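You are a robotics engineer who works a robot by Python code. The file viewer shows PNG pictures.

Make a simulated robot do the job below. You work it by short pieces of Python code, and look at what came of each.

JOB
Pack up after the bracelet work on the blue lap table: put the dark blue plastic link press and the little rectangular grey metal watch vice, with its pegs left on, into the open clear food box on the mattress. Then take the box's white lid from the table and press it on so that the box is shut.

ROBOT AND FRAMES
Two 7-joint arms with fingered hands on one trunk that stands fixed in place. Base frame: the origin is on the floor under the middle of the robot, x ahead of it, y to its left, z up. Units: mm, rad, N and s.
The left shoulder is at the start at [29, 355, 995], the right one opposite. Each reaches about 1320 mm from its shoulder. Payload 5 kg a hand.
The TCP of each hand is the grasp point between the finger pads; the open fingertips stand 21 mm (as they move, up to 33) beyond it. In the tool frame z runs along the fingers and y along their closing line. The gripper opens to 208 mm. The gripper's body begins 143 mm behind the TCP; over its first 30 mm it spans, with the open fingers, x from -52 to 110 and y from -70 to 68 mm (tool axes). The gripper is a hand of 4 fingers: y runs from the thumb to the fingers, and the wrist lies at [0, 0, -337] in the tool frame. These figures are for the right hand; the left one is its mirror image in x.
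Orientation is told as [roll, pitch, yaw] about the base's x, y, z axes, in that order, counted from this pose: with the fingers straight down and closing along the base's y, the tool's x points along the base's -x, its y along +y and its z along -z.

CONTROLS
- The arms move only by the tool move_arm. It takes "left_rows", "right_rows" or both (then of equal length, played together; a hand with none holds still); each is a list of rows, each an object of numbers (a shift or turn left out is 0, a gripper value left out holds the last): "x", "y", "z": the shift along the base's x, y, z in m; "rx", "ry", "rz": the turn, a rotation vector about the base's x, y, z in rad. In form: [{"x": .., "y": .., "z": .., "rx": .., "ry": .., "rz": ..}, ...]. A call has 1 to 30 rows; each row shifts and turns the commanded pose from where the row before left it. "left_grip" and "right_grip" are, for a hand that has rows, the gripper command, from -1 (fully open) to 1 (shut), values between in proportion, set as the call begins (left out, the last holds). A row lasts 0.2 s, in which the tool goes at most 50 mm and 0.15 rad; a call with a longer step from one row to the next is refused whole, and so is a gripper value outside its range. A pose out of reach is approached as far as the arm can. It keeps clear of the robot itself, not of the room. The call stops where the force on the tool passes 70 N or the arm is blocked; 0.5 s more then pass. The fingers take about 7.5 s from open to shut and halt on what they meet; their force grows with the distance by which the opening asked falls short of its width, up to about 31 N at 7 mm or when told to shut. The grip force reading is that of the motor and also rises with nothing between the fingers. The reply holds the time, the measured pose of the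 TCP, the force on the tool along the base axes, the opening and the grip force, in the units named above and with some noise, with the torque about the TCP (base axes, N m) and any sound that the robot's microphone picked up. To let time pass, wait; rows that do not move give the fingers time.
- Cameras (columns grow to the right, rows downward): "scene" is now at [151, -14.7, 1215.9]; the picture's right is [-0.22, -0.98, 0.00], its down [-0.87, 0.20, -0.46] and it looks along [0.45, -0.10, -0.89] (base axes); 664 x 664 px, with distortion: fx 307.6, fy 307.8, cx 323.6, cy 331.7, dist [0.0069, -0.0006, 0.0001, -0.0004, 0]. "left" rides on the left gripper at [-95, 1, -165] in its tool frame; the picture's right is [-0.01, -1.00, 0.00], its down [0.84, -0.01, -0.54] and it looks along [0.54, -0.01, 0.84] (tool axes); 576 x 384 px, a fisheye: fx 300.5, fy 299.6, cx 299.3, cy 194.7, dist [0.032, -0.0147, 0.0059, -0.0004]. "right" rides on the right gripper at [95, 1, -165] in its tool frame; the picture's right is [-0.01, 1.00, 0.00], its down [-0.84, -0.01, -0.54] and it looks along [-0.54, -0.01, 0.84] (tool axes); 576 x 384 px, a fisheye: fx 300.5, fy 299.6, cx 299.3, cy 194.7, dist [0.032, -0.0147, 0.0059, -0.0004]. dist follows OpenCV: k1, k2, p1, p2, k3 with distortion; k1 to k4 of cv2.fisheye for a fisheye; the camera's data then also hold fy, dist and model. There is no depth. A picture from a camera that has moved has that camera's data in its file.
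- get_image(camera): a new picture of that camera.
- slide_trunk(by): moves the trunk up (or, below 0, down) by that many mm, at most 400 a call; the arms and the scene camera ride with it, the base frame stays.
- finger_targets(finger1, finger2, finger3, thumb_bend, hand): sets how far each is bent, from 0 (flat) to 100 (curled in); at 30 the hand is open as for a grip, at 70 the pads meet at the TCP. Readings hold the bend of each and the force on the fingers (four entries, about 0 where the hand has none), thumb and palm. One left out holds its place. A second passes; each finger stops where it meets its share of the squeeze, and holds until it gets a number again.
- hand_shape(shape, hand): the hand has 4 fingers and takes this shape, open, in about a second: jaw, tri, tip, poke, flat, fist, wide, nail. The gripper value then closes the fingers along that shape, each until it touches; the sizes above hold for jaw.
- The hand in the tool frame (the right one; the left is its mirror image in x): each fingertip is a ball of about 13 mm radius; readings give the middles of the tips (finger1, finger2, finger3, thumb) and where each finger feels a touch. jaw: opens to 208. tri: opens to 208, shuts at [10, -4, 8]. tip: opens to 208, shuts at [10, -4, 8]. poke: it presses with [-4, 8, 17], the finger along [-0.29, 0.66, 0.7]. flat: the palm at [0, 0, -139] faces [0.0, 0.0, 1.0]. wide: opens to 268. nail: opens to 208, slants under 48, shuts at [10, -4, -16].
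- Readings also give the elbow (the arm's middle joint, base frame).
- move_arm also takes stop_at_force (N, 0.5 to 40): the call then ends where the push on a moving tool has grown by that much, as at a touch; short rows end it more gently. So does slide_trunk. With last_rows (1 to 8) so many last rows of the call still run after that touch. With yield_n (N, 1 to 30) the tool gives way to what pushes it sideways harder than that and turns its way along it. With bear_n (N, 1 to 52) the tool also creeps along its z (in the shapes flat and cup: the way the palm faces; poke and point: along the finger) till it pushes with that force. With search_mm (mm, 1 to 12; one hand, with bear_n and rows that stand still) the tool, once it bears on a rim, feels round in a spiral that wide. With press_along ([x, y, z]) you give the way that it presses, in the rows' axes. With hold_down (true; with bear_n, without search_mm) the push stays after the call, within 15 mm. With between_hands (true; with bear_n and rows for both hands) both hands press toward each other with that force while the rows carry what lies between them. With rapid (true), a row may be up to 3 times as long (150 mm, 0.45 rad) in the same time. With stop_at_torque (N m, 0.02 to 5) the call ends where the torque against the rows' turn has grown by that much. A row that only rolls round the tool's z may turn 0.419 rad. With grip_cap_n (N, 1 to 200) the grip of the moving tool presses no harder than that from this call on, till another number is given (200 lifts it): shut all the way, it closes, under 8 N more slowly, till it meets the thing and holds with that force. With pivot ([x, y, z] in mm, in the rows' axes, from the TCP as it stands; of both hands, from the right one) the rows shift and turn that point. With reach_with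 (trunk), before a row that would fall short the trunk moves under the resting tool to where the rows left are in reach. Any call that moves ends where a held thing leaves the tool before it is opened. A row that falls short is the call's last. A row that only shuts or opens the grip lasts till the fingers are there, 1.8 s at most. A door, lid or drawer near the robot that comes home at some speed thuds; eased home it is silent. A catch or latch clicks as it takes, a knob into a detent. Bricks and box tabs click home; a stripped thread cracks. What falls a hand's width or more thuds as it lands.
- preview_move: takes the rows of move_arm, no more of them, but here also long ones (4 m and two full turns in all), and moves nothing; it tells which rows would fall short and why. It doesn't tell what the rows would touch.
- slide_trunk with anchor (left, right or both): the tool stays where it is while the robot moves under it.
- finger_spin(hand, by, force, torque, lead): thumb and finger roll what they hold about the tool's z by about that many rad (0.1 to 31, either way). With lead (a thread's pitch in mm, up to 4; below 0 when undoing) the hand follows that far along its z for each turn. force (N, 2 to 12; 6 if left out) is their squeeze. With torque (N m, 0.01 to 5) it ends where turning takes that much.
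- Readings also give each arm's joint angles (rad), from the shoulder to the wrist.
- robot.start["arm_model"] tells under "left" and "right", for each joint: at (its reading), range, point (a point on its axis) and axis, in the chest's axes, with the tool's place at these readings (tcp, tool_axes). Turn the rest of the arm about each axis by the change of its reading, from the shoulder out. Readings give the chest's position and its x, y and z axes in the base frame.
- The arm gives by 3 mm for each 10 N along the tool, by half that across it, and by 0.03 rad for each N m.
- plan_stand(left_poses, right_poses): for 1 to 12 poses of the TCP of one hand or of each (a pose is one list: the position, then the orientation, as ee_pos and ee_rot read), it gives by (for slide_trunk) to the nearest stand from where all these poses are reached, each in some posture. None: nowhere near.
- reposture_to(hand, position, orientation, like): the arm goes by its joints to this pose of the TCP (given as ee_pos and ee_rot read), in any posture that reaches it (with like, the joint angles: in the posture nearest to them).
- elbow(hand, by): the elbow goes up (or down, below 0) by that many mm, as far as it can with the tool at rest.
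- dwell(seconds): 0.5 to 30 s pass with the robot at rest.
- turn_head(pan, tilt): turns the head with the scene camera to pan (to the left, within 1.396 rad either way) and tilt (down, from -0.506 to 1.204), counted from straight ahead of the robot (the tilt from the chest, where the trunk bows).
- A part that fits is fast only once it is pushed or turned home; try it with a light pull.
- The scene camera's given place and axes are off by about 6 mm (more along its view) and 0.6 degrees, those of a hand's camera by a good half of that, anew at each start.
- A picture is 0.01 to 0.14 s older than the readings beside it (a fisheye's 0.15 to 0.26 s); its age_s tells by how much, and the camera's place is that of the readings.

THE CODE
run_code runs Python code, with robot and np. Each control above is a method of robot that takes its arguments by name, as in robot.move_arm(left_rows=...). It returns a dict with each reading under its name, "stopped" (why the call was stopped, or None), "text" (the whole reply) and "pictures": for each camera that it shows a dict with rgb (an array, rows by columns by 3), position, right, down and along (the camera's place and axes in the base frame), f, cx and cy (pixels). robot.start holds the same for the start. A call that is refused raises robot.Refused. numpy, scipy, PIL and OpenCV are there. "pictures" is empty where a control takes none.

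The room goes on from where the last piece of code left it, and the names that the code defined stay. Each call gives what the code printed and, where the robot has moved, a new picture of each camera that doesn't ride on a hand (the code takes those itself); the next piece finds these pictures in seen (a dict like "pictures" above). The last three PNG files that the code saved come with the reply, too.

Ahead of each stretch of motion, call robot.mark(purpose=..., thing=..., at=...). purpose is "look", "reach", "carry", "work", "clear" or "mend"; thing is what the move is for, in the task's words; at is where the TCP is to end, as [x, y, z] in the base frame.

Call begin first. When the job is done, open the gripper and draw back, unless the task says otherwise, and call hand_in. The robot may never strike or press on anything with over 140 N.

Request:
begin()

```text
The code runs in /workdir/runs/start0.
t: 0.0
left_ee_pos: [770.7, 115.9, 568.9]
left_ee_rot: [0.001, -0.001, -0.164]
left_contact_force: [-0.3, -0.2, 0.0]
left_moment: [-0.01, -0.01, -0.01]
left_gripper_width: 208.0
left_gripper_force: 0.2
left_shape: jaw
left_bend: [30.0, 30.0, 30.0, 30.0]
left_finger forces: [0.0, 0.0, 0.0, 0.0, 0.1, 0.0]
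left_fingertips: [[-28.7, 116.9, 8.6], [29.2, 116.7, 7.9], [28.9, -117.1, 8.4], [-29.4, -117.0, 7.7]]
left_joint angles: [1.004, 0.187, -0.801, 1.449, 0.824, -2.011, 2.251]
left_elbow: [459.7, 423.1, 731.3]
right_ee_pos: [797.2, -486.9, 580.4]
right_ee_rot: [-0.001, 0.0, -0.165]
right_contact_force: [-0.1, 0.2, 0.7]
right_moment: [0.02, -0.05, 0.01]
right_gripper_width: 207.8
right_gripper_force: 0.0
right_shape: jaw
right_bend: [30.0, 30.0, 30.0, 30.0]
right_finger forces: [0.0, 0.0, 0.0, 0.0, 0.0, 0.0]
right_fingertips: [[28.9, 116.2, 9.7], [-29.5, 115.7, 8.7], [-29.4, -116.2, 8.3], [29.2, -116.7, 8.0]]
right_joint angles: [1.171, 0.801, -1.038, 1.45, -1.897, 1.735, 2.278]
right_elbow: [378.9, -697.8, 855.1]
trunk travel left (down, up): [-374.0, 247.0]
chest position: [9.5, -1.0, 995.9]
chest axes: [[0.9993, 0.0, -0.0366], [0.0, 1.0, 0.0], [0.0366, 0.0, 0.9993]]
head pan, tilt: [-0.223, 1.094]
at 0 s; pictures: scene
```

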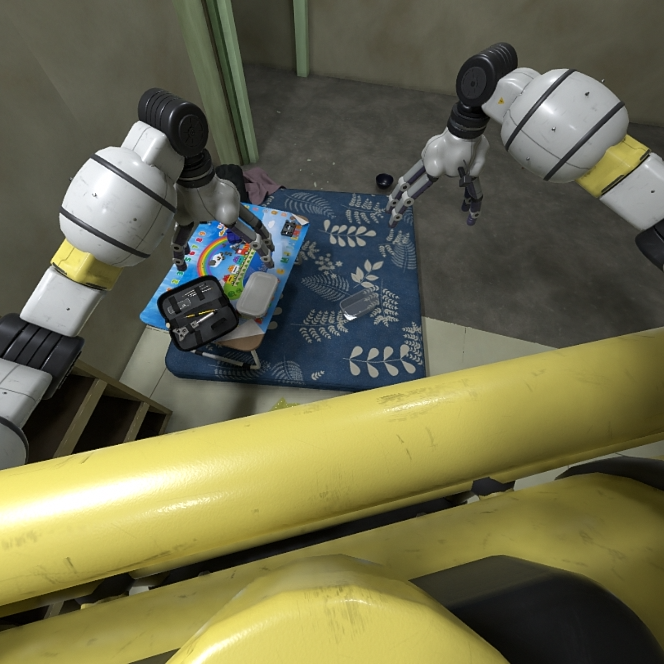

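```python
from PIL import Image
import cv2, json
print(robot.start.keys())
print(json.dumps(robot.start['arm_model'], default=str)[:3000])
P={}
for c in ['scene','left','right']:
    r=robot.get_image(camera=c)
    P[c]=r['pictures'][c]
    print({k:v for k,v in P[c].items() if k!='rgb'})
def crop(pic,x0,y0,x1,y1,s,name):
    im=Image.fromarray(np.asarray(pic['rgb']).astype(np.uint8)).crop((x0,y0,x1,y1))
    im=im.resize((int((x1-x0)*s),int((y1-y0)*s)),Image.BICUBIC); im.save(name)
crop(P['scene'],130,170,430,400,4,'s.png')
crop(P['left'],0,0,576,384,2,'l.png')
crop(P['right'],0,0,576,384,2,'r.png')
```

```text
dict_keys(['stopped', 'text', 't', 'left_ee_pos', 'left_ee_rot', 'left_contact_force', 'left_moment', 'left_gripper_width', 'left_gripper_force', 'left_shape', 'left_bend', 'left_finger forces', 'left_fingertips', 'left_joint angles', 'left_elbow', 'right_ee_pos', 'right_ee_rot', 'right_contact_force', 'right_moment', 'right_gripper_width', 'right_gripper_force', 'right_shape', 'right_bend', 'right_finger forces', 'right_fingertips', 'right_joint angles', 'right_elbow', 'trunk travel left (down, up)', 'chest position', 'chest axes', 'head pan, tilt', 'pictures', 'arm_model'])
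{"left": {"at": [1.00356, 0.1871, -0.80093, 1.4481, 0.82432, -2.0101, 2.252], "range": [[-1.15192, 2.96706], [-0.40143, 2.56563], [-2.56563, 2.56563], [0.03491, 2.51327], [-2.86234, 2.86234], [-2.00713, 2.00713], [-3.00197, 3.00197]], "point": [[20.0, 268.6, 0.0], [20.0, 355.3, 0.0], [146.7, 383.7, -80.7], [460.4, 423.9, -249.9], [576.7, 332.0, -204.5], [763.7, 115.3, -61.6], [765.7, 115.3, -116.6]], "axis": [[0.0, -1.0, 0.0], [0.5374, 0.0, 0.8434], [-0.8286, -0.186, 0.528], [-0.2766, -0.6839, -0.6751], [-0.5845, 0.6774, -0.4467], [-0.7478, -0.6633, -0.0275], [-0.0365, -0.0003, 0.9993]], "slides": [false, false, false, false, false, false, false], "tcp": [776.0, 115.4, -398.5], "tool_axes": [[-0.9859, 0.1636, -0.036], [0.1634, 0.9865, 0.0062], [0.0365, 0.0003, -0.9993]]}, "right": {"at": [1.17112, 0.80041, -1.03777, 1.45089, -1.89665, 1.73416, 2.27783], "range": [[-1.15192, 2.96706], [-0.40143, 2.56563], [-2.56563, 2.56563], [0.03491, 2.51327], [-2.86234, 2.86234], [-2.00713, 2.00713], [-3.00197, 3.00197]], "point": [[20.0, -268.6, 0.0], [20.0, -355.3, 0.0], [118.1, -465.0, -41.4], [375.4, -698.7, -129.7], [521.9, -651.2, -111.6], [790.1, -488.1, -49.7], [792.1, -488.1, -104.6]], "axis": [[0.0, -1.0, 0.0], [-0.3892, 0.0, -0.9212], [0.6415, -0.7176, -0.2711], [-0.0007, -0.3539, 0.9353], [0.8383, 0.5097, 0.1935], [-0.5163, 0.8562, -0.0188], [0.0365, 0.0001, -0.9993]], "slides": [false, false, false, false, false, false, false], "tcp": [802.4, -488.1, -386.6], "tool_axes": [[-0.9859, 0.1634, -0.036], [0.1632, 0.9866, 0.0061], [0.0365, 0.0001, -0.9993]]}}
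{'position': array([ 151. ,  -14.7, 1215.9]), 'right': array([-0.2212, -0.9752,  0.    ]), 'down': array([-0.8664,  0.1965, -0.4591]), 'along': array([ 0.4477, -0.1016, -0.8884]), 'f': 307.6, 'cx': 323.6, 'cy': 331.7, 'fy': 307.8, 'dist': array([ 0.0069, -0.0006,  0.0001, -0.0004,  0.    ]), 'model': 'radial', 'age_s': 0.08}
{'position': array([863.4, 101.4, 735.2]), 'right': array([-0.1479, -0.989 , -0.0012]), 'down': array([-0.8327,  0.1239,  0.5396]), 'along': array([-0.5336,  0.0808, -0.8419]), 'f': 300.5, 'cx': 299.3, 'cy': 194.7, 'fy': 299.6, 'dist': array([ 0.032 , -0.0147,  0.0059, -0.0004]), 'model': 'fisheye', 'age_s': 0.252}
{'position': array([ 702.4, -471.8,  745. ]), 'right': array([ 1.764e-01,  9.843e-01, -3.000e-04]), 'down': array([ 0.8307, -0.1487,  0.5365]), 'along': array([ 0.5281, -0.0949, -0.8439]), 'f': 300.5, 'cx': 299.3, 'cy': 194.7, 'fy': 299.6, 'dist': array([ 0.032 , -0.0147,  0.0059, -0.0004]), 'model': 'fisheye', 'age_s': 0.172}
at 0 s; pictures: s.png, l.png, r.png
```

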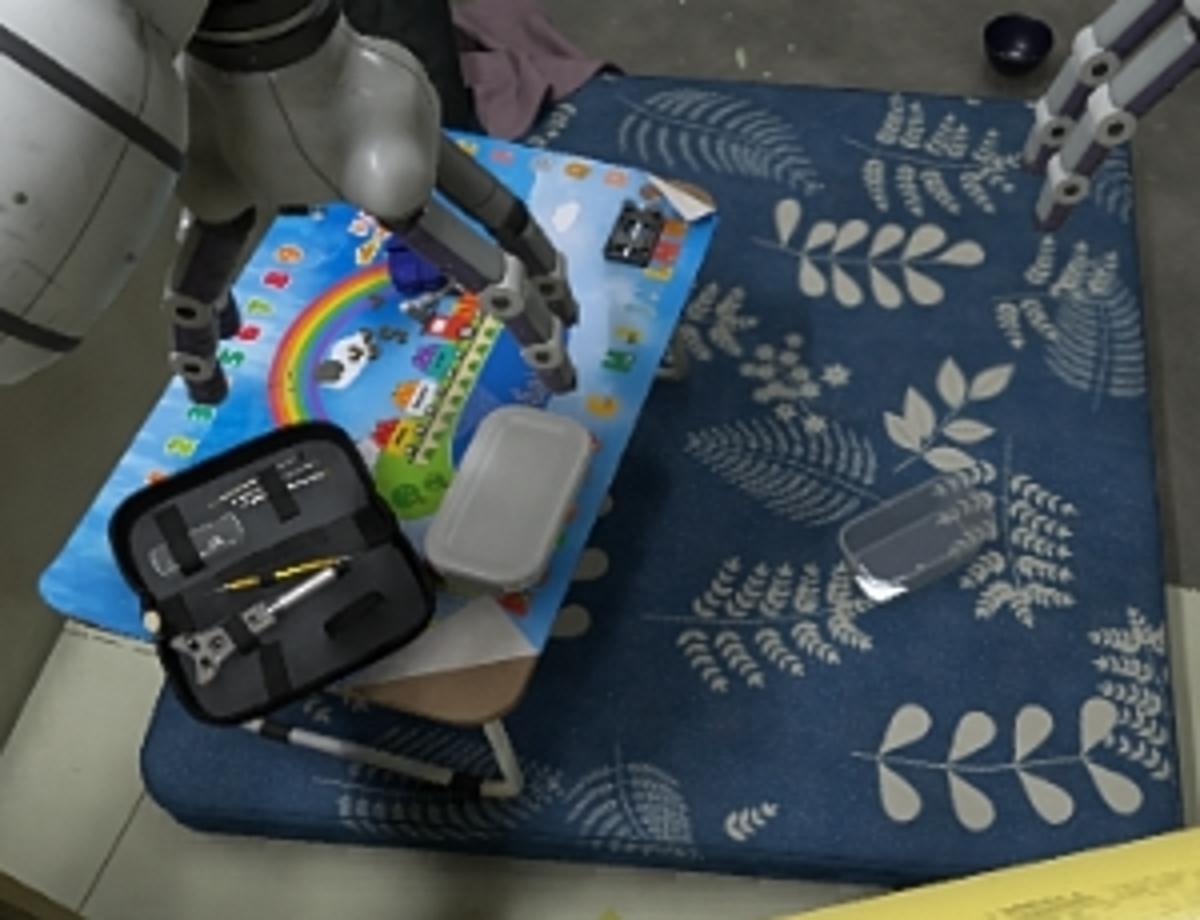

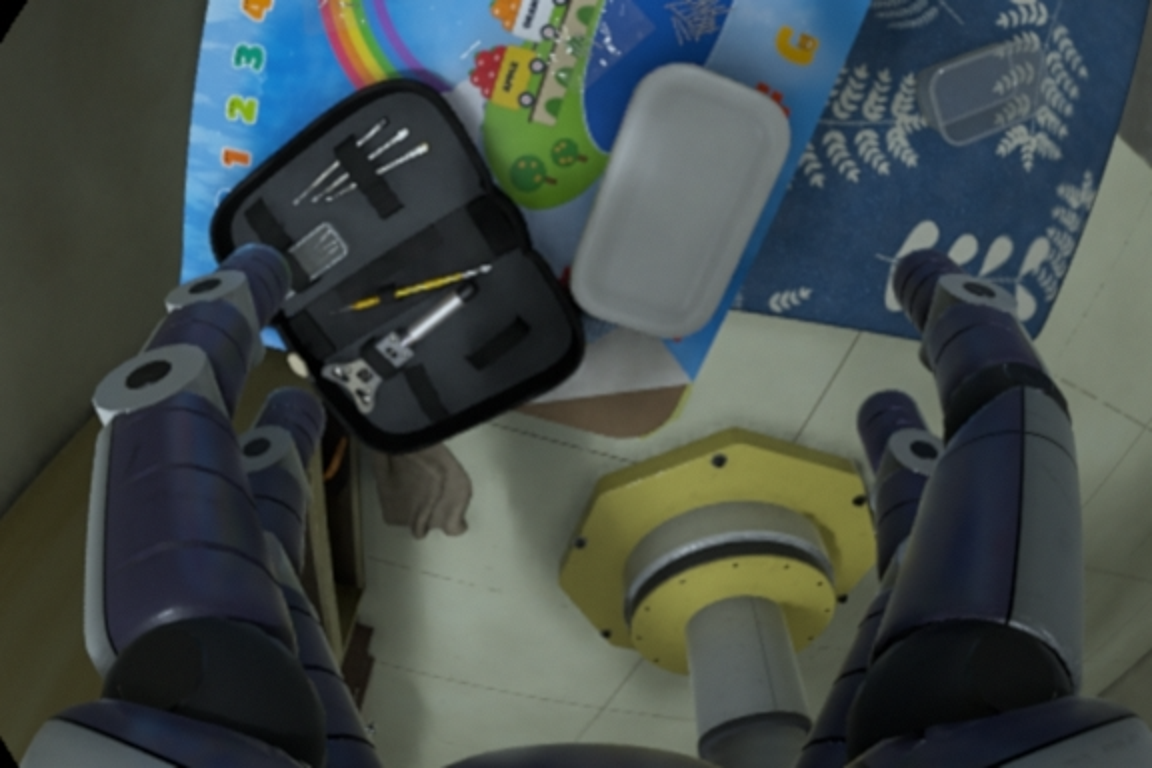

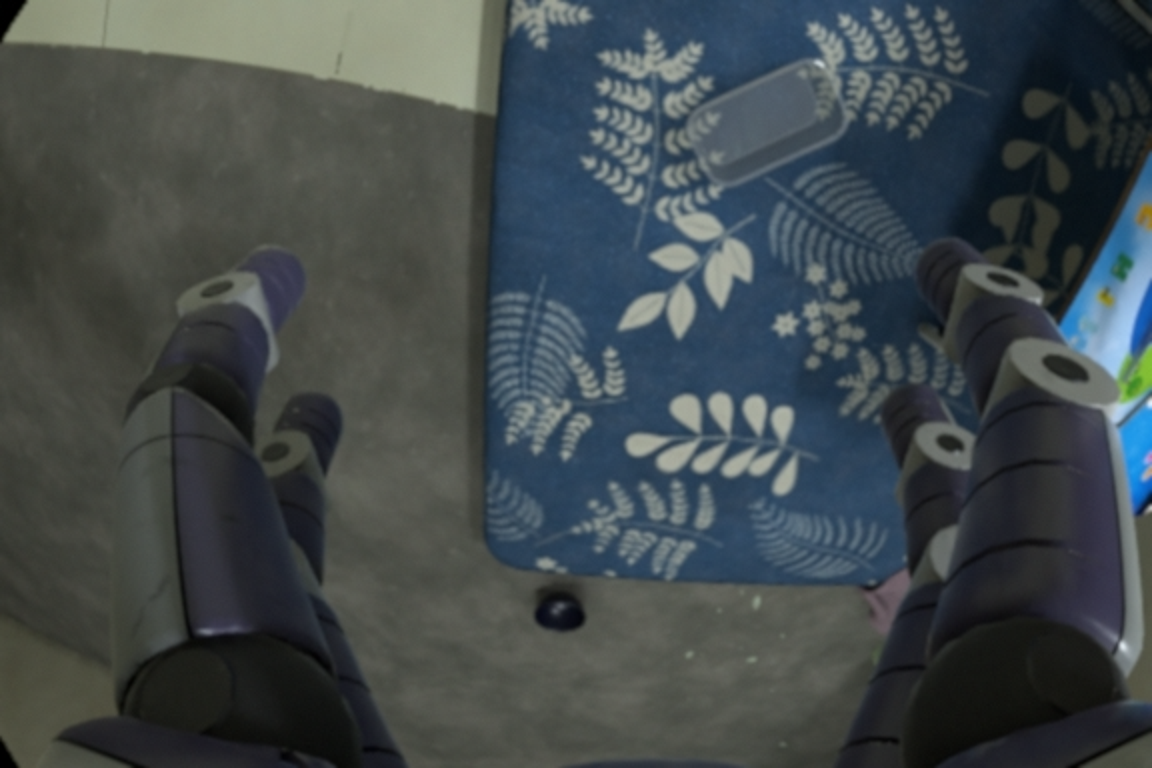

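```python
from scipy.spatial.transform import Rotation as Rot
from scipy.optimize import least_squares
def Kof(p): return np.array([[p['f'],0,p['cx']],[0,p['fy'],p['cy']],[0,0,1.]])
def Rof(p):
    R=np.array([p['right'],p['down'],p['along']]).T
    U,_,Vt=np.linalg.svd(R); return U@Vt
def ray(p,u,v):
    pt=np.array([[[u,v]]],float)
    if p['model']=='fisheye': n=cv2.fisheye.undistortPoints(pt,Kof(p),np.array(p['dist'],float))
    else: n=cv2.undistortPoints(pt,Kof(p),np.array(p['dist'],float))
    d=Rof(p)@np.array([n[0,0,0],n[0,0,1],1.]); return np.array(p['position'],float),d/np.linalg.norm(d)
def proj(p,X):
    X=np.atleast_2d(np.array(X,float)); c=(X-np.array(p['position']))@Rof(p)
    if p['model']=='fisheye': uv,_=cv2.fisheye.projectPoints(c.reshape(-1,1,3),np.zeros(3),np.zeros(3),Kof(p),np.array(p['dist'],float))
    else: uv,_=cv2.projectPoints(c.reshape(-1,1,3),np.zeros(3),np.zeros(3),Kof(p),np.array(p['dist'],float))
    return uv.reshape(-1,2)
def onz(p,u,v,z):
    o,d=ray(p,u,v); return o+d*(z-o[2])/d[2]
def tri(obs):
    A=np.zeros((3,3));b=np.zeros(3);rs=[]
    for p,u,v in obs:
        o,d=ray(p,u,v);M=np.eye(3)-np.outer(d,d);A+=M;b+=M@o;rs.append((o,M))
    X=np.linalg.solve(A,b); return X,[round(float(np.linalg.norm(M@(X-o))),1) for o,M in rs]
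def avgpic(c,n=6):
    ps=[robot.get_image(camera=c)['pictures'][c] for _ in range(n)]
    p=dict(ps[-1]); p['rgb']=np.mean([np.asarray(q['rgb'],float) for q in ps],0); return p
from PIL import ImageDraw
def crop(pic,x0,y0,x1,y1,s,name,gain=1.0,gamma=1.0,grid=10,pts=None,lines=None):
    a=np.clip(255*(np.clip(np.asarray(pic['rgb'],float)*gain,0,255)/255)**gamma,0,255).astype(np.uint8)
    im=Image.fromarray(a).crop((x0,y0,x1,y1))
    im=im.resize((int((x1-x0)*s),int((y1-y0)*s)),Image.BICUBIC)
    d=ImageDraw.Draw(im)
    f=lambda u,v:((u+.5-x0)*s,(v+.5-y0)*s)
    if grid:
        for u in range((x0//grid+1)*grid,x1,grid):
            X,_=f(u,0); d.line([X,0,X,8],fill=(255,255,0)); d.text((X-8,10),str(u),fill=(255,255,0))
        for v in range((y0//grid+1)*grid,y1,grid):
            _,Y=f(0,v); d.line([0,Y,8,Y],fill=(255,255,0)); d.text((10,Y-5),str(v),fill=(255,255,0))
    if pts is not None:
        for u,v in pts:
            X,Y=f(u,v); d.ellipse([X-2,Y-2,X+2,Y+2],fill=(255,0,0))
    if lines is not None:
        for L,col in lines: d.line([f(u,v) for u,v in L],fill=col,width=1)
    if name: im.save(name)
    return im
S0=avgpic('scene');L0=avgpic('left');R0=avgpic('right')
crop(S0,215,205,315,330,9,'s.png',gamma=0.8)
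crop(L0,270,20,410,185,6,'l.png',gamma=0.8)
crop(R0,325,10,445,110,8,'r.png',gamma=0.8)
```

```text
at 0 s; pictures: s.png, l.png, r.png
```

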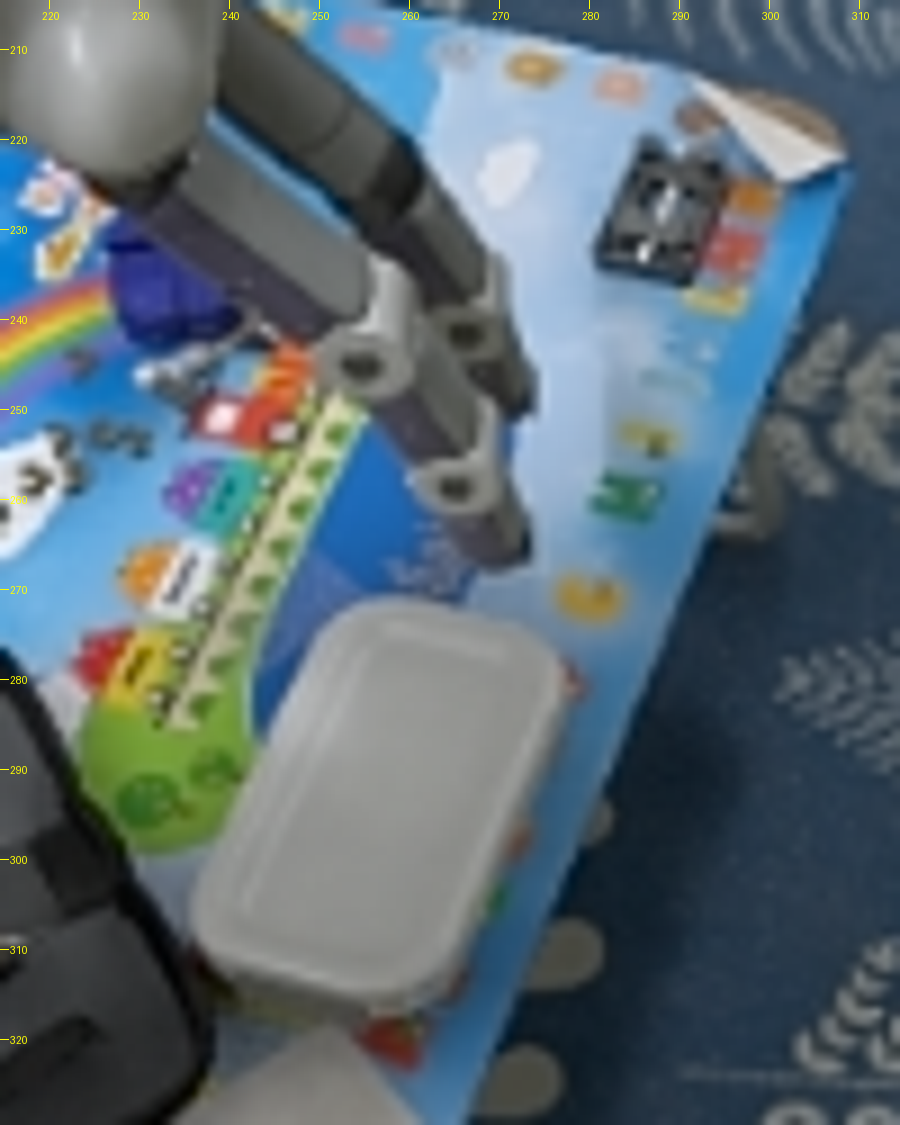

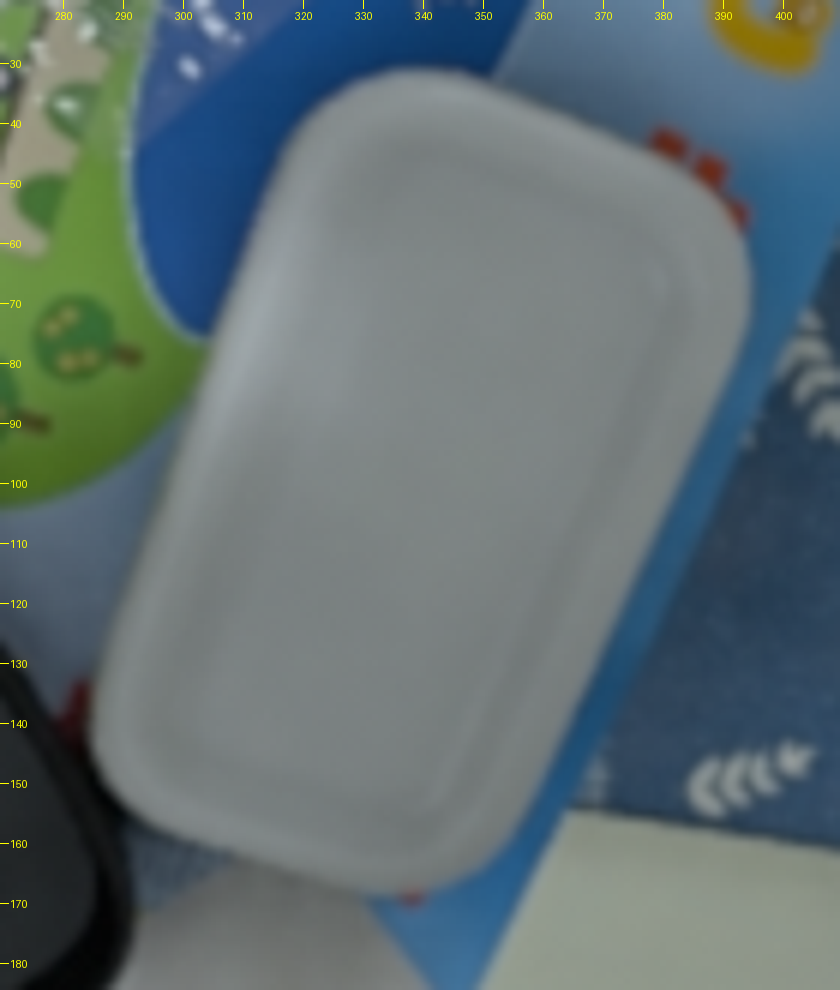

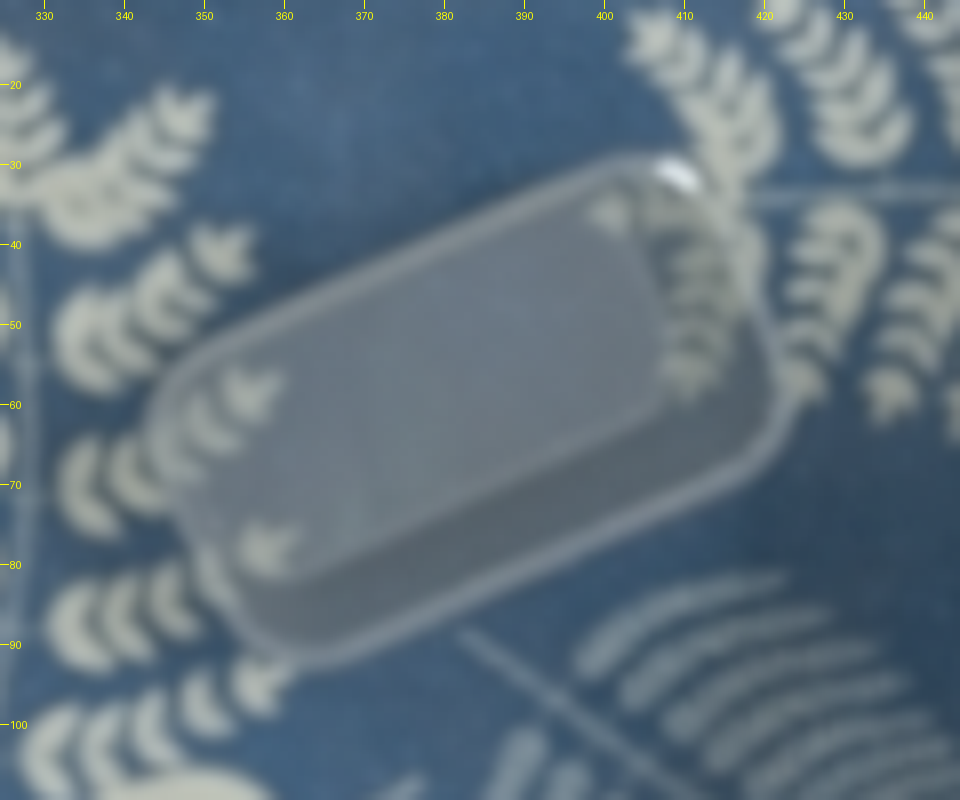

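```python
def ortho(p,x0,x1,y0,y1,z,res=1.0):
    xs=np.arange(x1,x0,-res); ys=np.arange(y1,y0,-res)
    X,Y=np.meshgrid(xs,ys,indexing='ij')
    uv=proj(p,np.c_[X.ravel(),Y.ravel(),np.full(X.size,z)]).reshape(X.shape+(2,)).astype(np.float32)
    return cv2.remap(np.asarray(p['rgb'],np.float32),uv[...,0],uv[...,1],cv2.INTER_CUBIC)
def orthoimg(p,x0,x1,y0,y1,z,res,name=None,gamma=0.8,grid=20,gain=1.0,lines=None):
    a=ortho(p,x0,x1,y0,y1,z,res); a=255*(np.clip(a*gain,0,255)/255)**gamma
    im=Image.fromarray(a.astype(np.uint8)); d=ImageDraw.Draw(im)
    for x in range(int(np.ceil(x0/grid))*grid,int(x1),grid):
        r=(x1-x)/res; d.line([0,r,8,r],fill=(255,255,0)); d.text((10,r-5),str(x),fill=(255,255,0))
        for y in range(int(np.ceil(y0/grid))*grid,int(y1),grid):
            c=(y1-y)/res; d.line([c-2,r,c+2,r],fill=(255,255,0)); d.line([c,r-2,c,r+2],fill=(255,255,0))
    for y in range(int(np.ceil(y0/grid))*grid,int(y1),grid):
        c=(y1-y)/res; d.text((c-8,2),str(y),fill=(255,255,0))
    if lines:
        for L,col in lines: d.line([((y1-q[1])/res,(x1-q[0])/res) for q in L],fill=col)
    if name: im.save(name)
    return im
def hcat(ims,name):
    W=sum(i.width for i in ims);H=max(i.height for i in ims);o=Image.new('RGB',(W,H));x=0
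    for i in ims:o.paste(i,(x,0));x+=i.width
    o.save(name)
print(tri([(S0,280,271),(L0,398,22)]), tri([(S0,230.5,293.5),(L0,263.5,86)]), tri([(S0,238,289.5),(L0,282,76)]))
print('lid',tri([(S0,257,293),(L0,338,99)]))
print('box',tri([(S0,360,304),(L0,491,47),(R0,383,60)]))
crop(S0,325,265,405,345,11,'s.png',gamma=0.8)
crop(L0,440,0,550,95,9,'l.png',gamma=0.8)
```

```text
(array([852.69549402, -17.67852085, 354.78856263]), [0.7, 0.7]) (array([791.87302033, 158.58119159, 359.162278  ]), [0.7, 0.7]) (array([801.08431615, 132.79351756, 361.22697057]), [0.2, 0.2])
lid (array([764.71361885,  69.95389213, 372.86098609]), [1.4, 1.4])
box (array([ 796.39577773, -315.18806739,  120.56048355]), [2.9, 4.5, 3.5])
at 0 s; pictures: s.png, l.png
```

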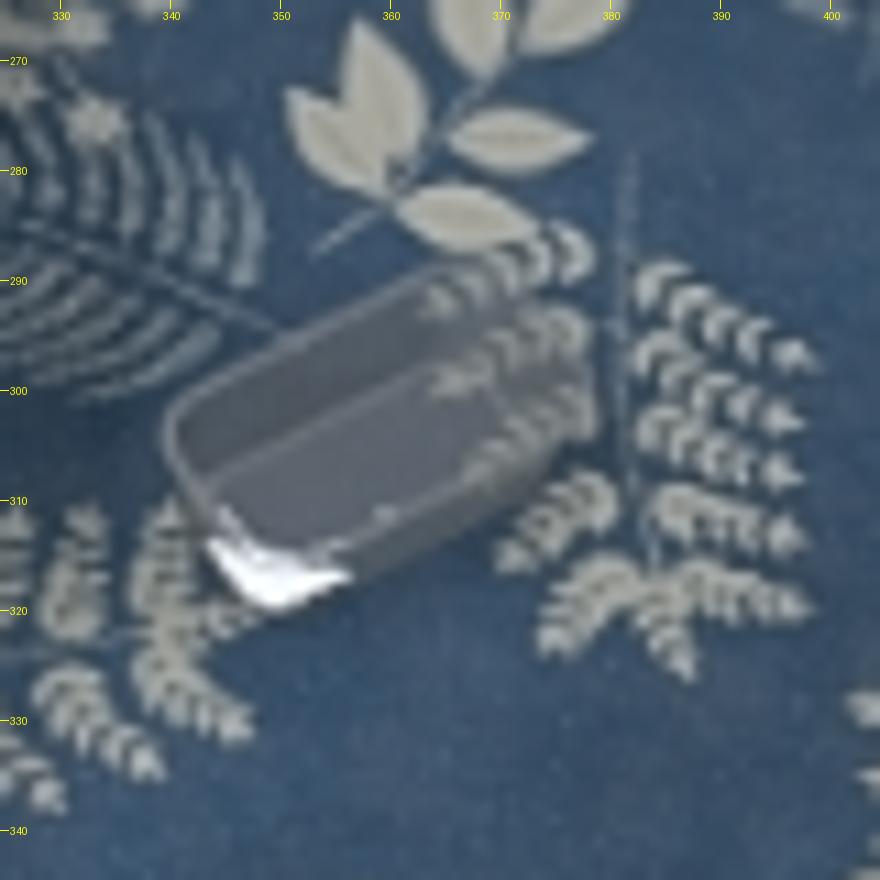

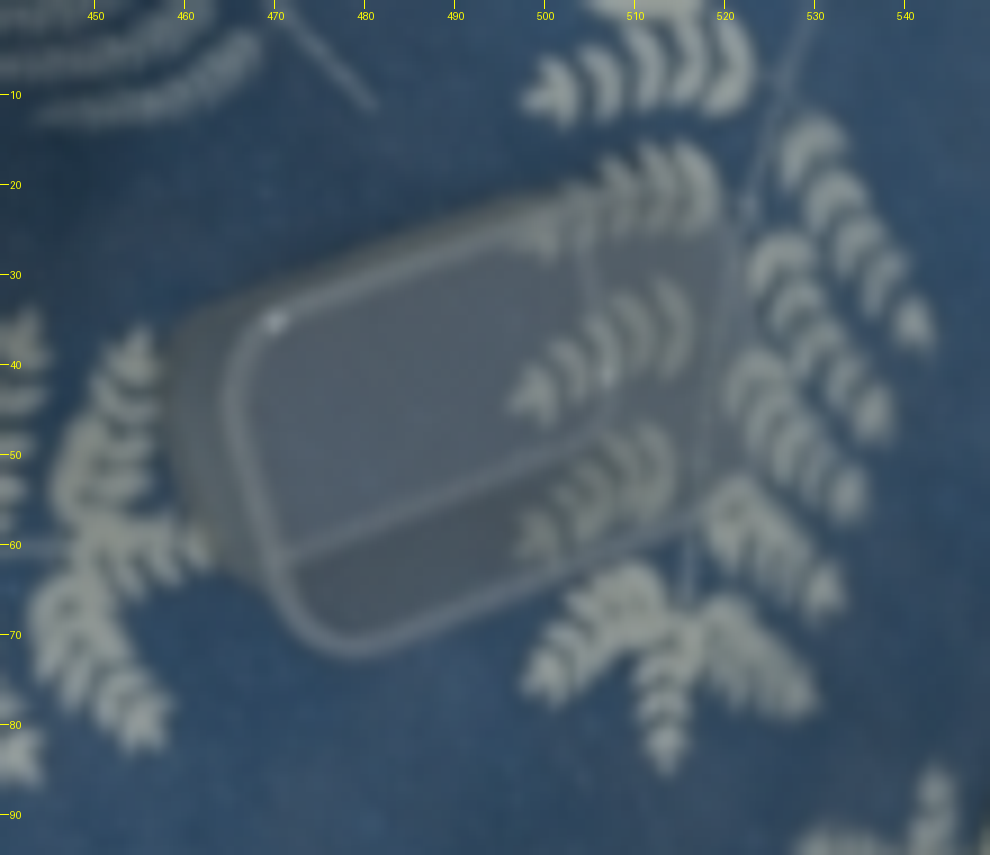

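```python
def gray(a): return cv2.cvtColor(a.astype(np.float32),cv2.COLOR_RGB2GRAY)
def sweep(p,q,x0,x1,y0,y1,zs,res=2):
    out=[]
    for z in zs:
        a=gray(ortho(p,x0,x1,y0,y1,z,res)); b=gray(ortho(q,x0,x1,y0,y1,z,res))
        a=cv2.GaussianBlur(a,(0,0),1)-cv2.GaussianBlur(a,(0,0),8); b=cv2.GaussianBlur(b,(0,0),1)-cv2.GaussianBlur(b,(0,0),8)
        out.append((float(np.corrcoef(a.ravel(),b.ravel())[0,1]),z))
    return max(out)
print('mat S-R',sweep(S0,R0,880,1100,-450,-150,range(40,140,2)))
print('mat S-R',sweep(S0,R0,700,850,-230,-100,range(40,140,2)))
print('mat L-R',sweep(L0,R0,700,850,-230,-130,range(40,140,2)))
print('mat L-R',sweep(L0,R0,700,850,-500,-410,range(40,140,2)))
print('mat S-L',sweep(S0,L0,520,680,-480,-250,range(40,140,2)))
print('table S-L',sweep(S0,L0,800,880,120,280,range(330,390,1)))
hcat([orthoimg(S0,560,1200,-160,400,360,0.7,grid=40)],'s.png')
hcat([orthoimg(S0,660,880,-20,160,375,0.35),orthoimg(L0,660,880,-20,160,375,0.35)],'l.png')
hcat([orthoimg(p,700,880,-420,-210,145,0.45) for p in (S0,L0,R0)],'r.png')
```

```text
mat S-R (0.9333410778882729, 70)
mat S-R (0.81186588335715, 76)
mat L-R (0.9111332330373245, 80)
mat L-R (0.9170861202037052, 76)
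mat S-L (0.5811691683623968, 82)
table S-L (0.6205038288417314, 370)
at 0 s; pictures: s.png, l.png, r.png
```

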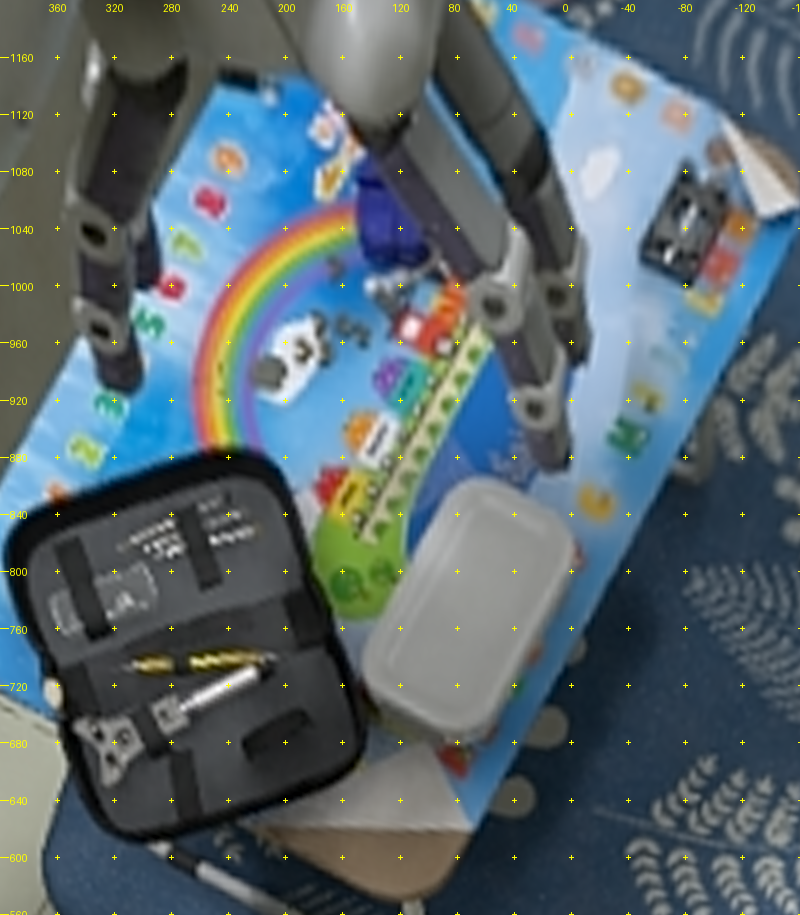

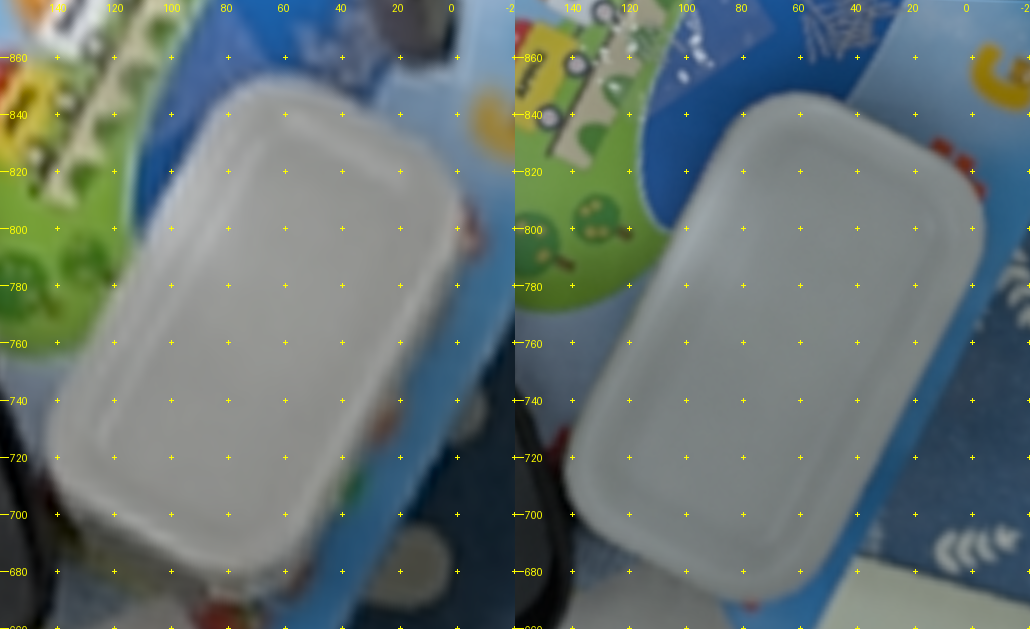

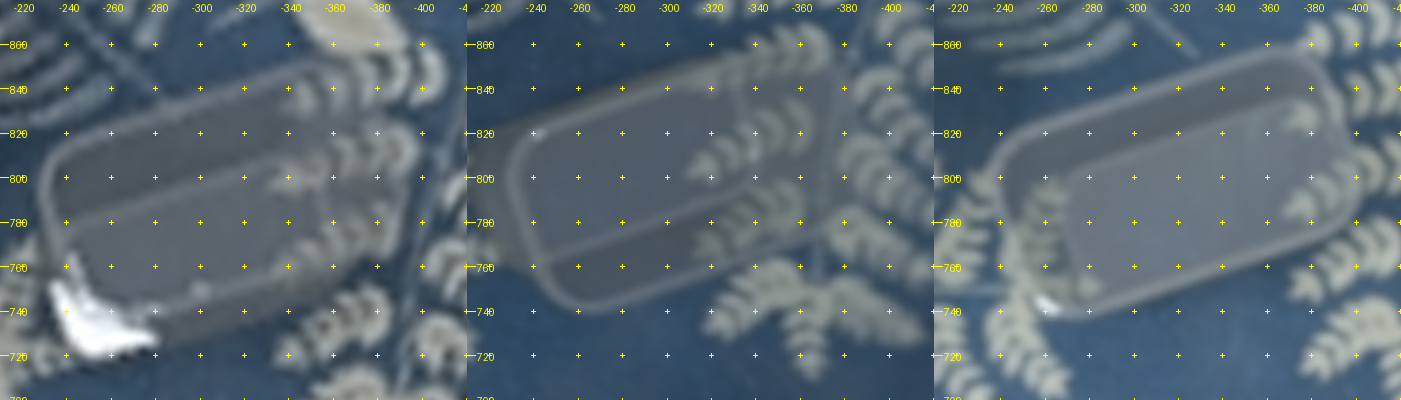

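```python
def ps(hand,poses):
    try:
        r=robot.plan_stand(**{hand+'_poses':poses}); return r['text']
    except robot.Refused as e: return 'REF '+str(e)
for hand in ['left','right']:
    for name,pos in [('press',[1040,125,375]),('vice',[1045,-80,375]),('lid',[762,68,372]),('box',[798,-316,100])]:
        for yaw in [-1.57,-0.5,0.5,1.57]:
            print(hand,name,yaw,ps(hand,[pos+[0,0,yaw]]).replace('\n',' | '))
```

```text
left press -1.57 by: None
left press -0.5 by: None
left press 0.5 by: None
left press 1.57 by: None
left vice -1.57 by: None
left vice -0.5 by: None
left vice 0.5 by: None
left vice 1.57 by: None
left lid -1.57 by: -100.0
left lid -0.5 by: -100.0
left lid 0.5 by: -100.0
left lid 1.57 by: -100.0
left box -1.57 by: None
left box -0.5 by: None
left box 0.5 by: None
left box 1.57 by: None
right press -1.57 by: None
right press -0.5 by: None
right press 0.5 by: None
right press 1.57 by: None
right vice -1.57 by: None
right vice -0.5 by: None
right vice 0.5 by: None
right vice 1.57 by: None
right lid -1.57 by: -300.0
right lid -0.5 by: None
right lid 0.5 by: None
right lid 1.57 by: -300.0
right box -1.57 by: -300.0
right box -0.5 by: -300.0
right box 0.5 by: -300.0
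right box 1.57 by: -300.0
at 0 s; pictures: scene
```

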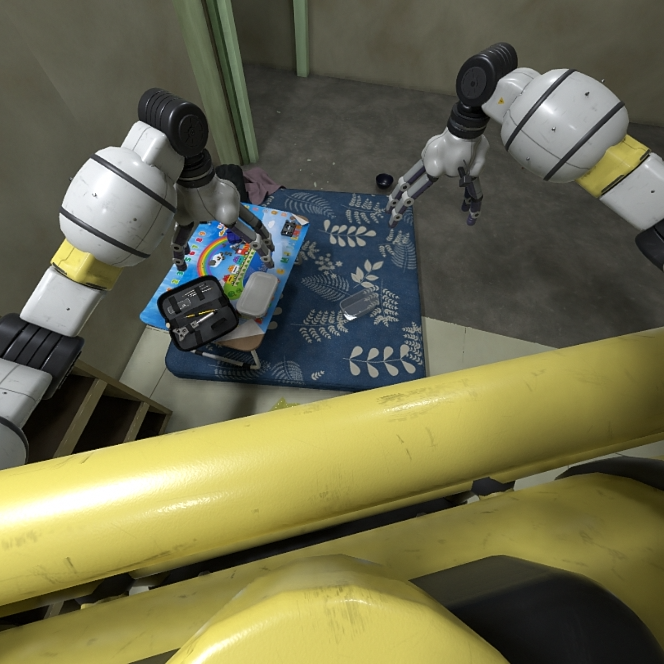

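```python
crop(S0,0,0,332,470,3,'s.png',gamma=0.6,grid=20)
for uv in [(120,380),(145,327),(250,165),(302,76),(168,412),(163,432),(425,318),(166,365),(410,196)]:
    print(uv,onz(S0,*uv,0).round())
AM=robot.start['arm_model']
CH0=np.array(robot.start['chest position']); CA=np.array(robot.start['chest axes']).T
def fk(hand,q,ch=None,full=False):
    m=AM[hand]; ch=CH0 if ch is None else np.array(ch)
    R=np.eye(3);t=np.zeros(3);pts=[]
    for i in range(7):
        p=np.array(m['point'][i]);a=np.array(m['axis'][i]);a=a/np.linalg.norm(a)
        pts.append(R@p+t)
        Ri=Rot.from_rotvec(a*(q[i]-m['at'][i])).as_matrix()
        t=R@(p-Ri@p)+t;R=R@Ri
    tcp=CA@(R@np.array(m['tcp'])+t)+ch; T=CA@R@np.array(m['tool_axes']).T
    if full: return tcp,T,[CA@p+ch for p in pts]
    return tcp,T
T0=np.diag([-1.,1,-1])
def Tof(rpy): return Rot.from_euler('xyz',rpy).as_matrix()@T0
def rpyof(T): return Rot.from_matrix(T@T0.T).as_euler('xyz')
for h in ['left','right']:
    a=fk(h,robot.start[h+'_joint angles'],full=True); print(a[0].round(1),a[1].round(3),np.round(a[2]))
    print([ (q4,round(np.linalg.norm(np.subtract(*[fk(h,[1,0.2,0,q4,0,0,0],full=True)[2][i] for i in (5,1)])))) for q4 in (0.035,0.1,0.2,0.3,0.4,0.5,0.6,0.8,1.0)])
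```

```text
(120, 380) [731. 710.   0.]
(145, 327) [964. 620.   0.]
(250, 165) [1990.   33.    0.]
(302, 76) [2971. -484.    0.]
(168, 412) [554. 518.   0.]
(163, 432) [481. 536.   0.]
(425, 318) [ 730. -619.    0.]
(166, 365) [757. 527.   0.]
(410, 196) [1510. -833.    0.]
[770.3 114.4 569.9] [[-0.986  0.165  0.001]
 [ 0.165  0.986  0.001]
 [-0.     0.001 -1.   ]] [[ 29. 268. 995.]
 [ 29. 354. 995.]
 [153. 383. 910.]
 [461. 423. 730.]
 [578. 331. 771.]
 [770. 114. 907.]
 [770. 114. 852.]]
[(0.035, 981), (0.1, 983), (0.2, 983), (0.3, 980), (0.4, 975), (0.5, 968), (0.6, 958), (0.8, 932), (1.0, 896)]
[ 796.9 -490.2  579.9] [[-0.986  0.165 -0.001]
 [ 0.165  0.986 -0.001]
 [ 0.001 -0.001 -1.   ]] [[  29. -270.  995.]
 [  29. -356.  995.]
 [ 126. -466.  950.]
 [ 380. -700.  853.]
 [ 527. -653.  865.]
 [ 797. -490.  917.]
 [ 797. -490.  862.]]
[(0.035, 981), (0.1, 983), (0.2, 983), (0.3, 980), (0.4, 975), (0.5, 968), (0.6, 958), (0.8, 932), (1.0, 896)]
at 0 s; pictures: s.png
```

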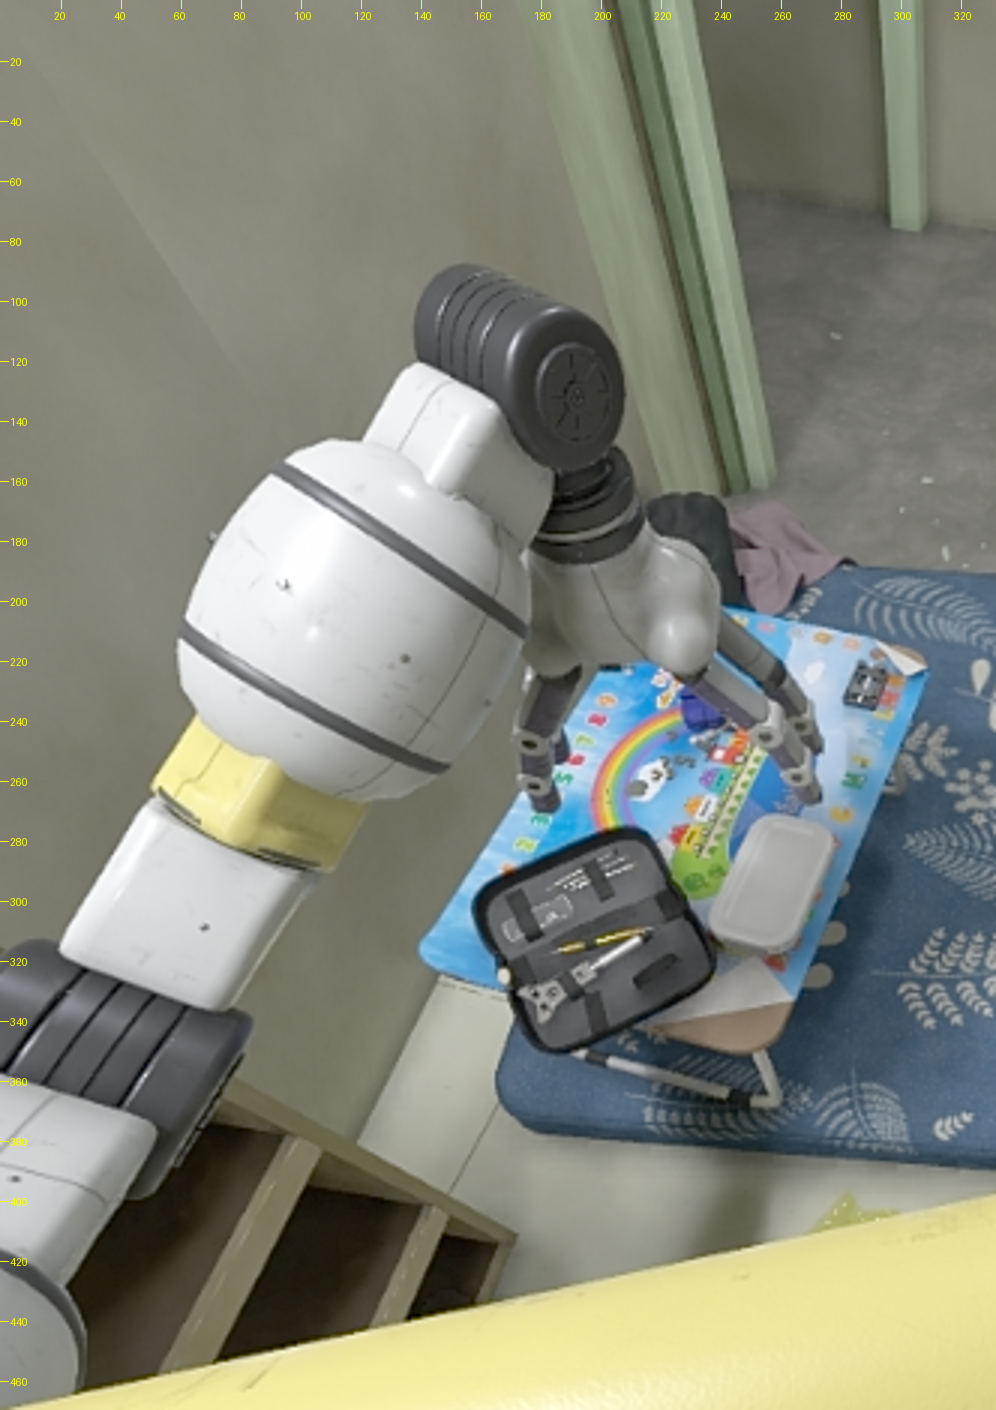

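```python
ln=[]
for p,nm,box,s in [(S0,'s.png',(0,200,250,480),4),(L0,'l.png',(0,100,300,384),4)]:
    pts=[]
    for xy in [(554,512),(667,735)]:
        pts+=list(proj(p,[[xy[0],xy[1],z] for z in range(0,1001,100)]))
    crop(p,*box,s,nm,gamma=0.5,grid=20,pts=pts)
```

```text
at 0 s; pictures: s.png, l.png
```

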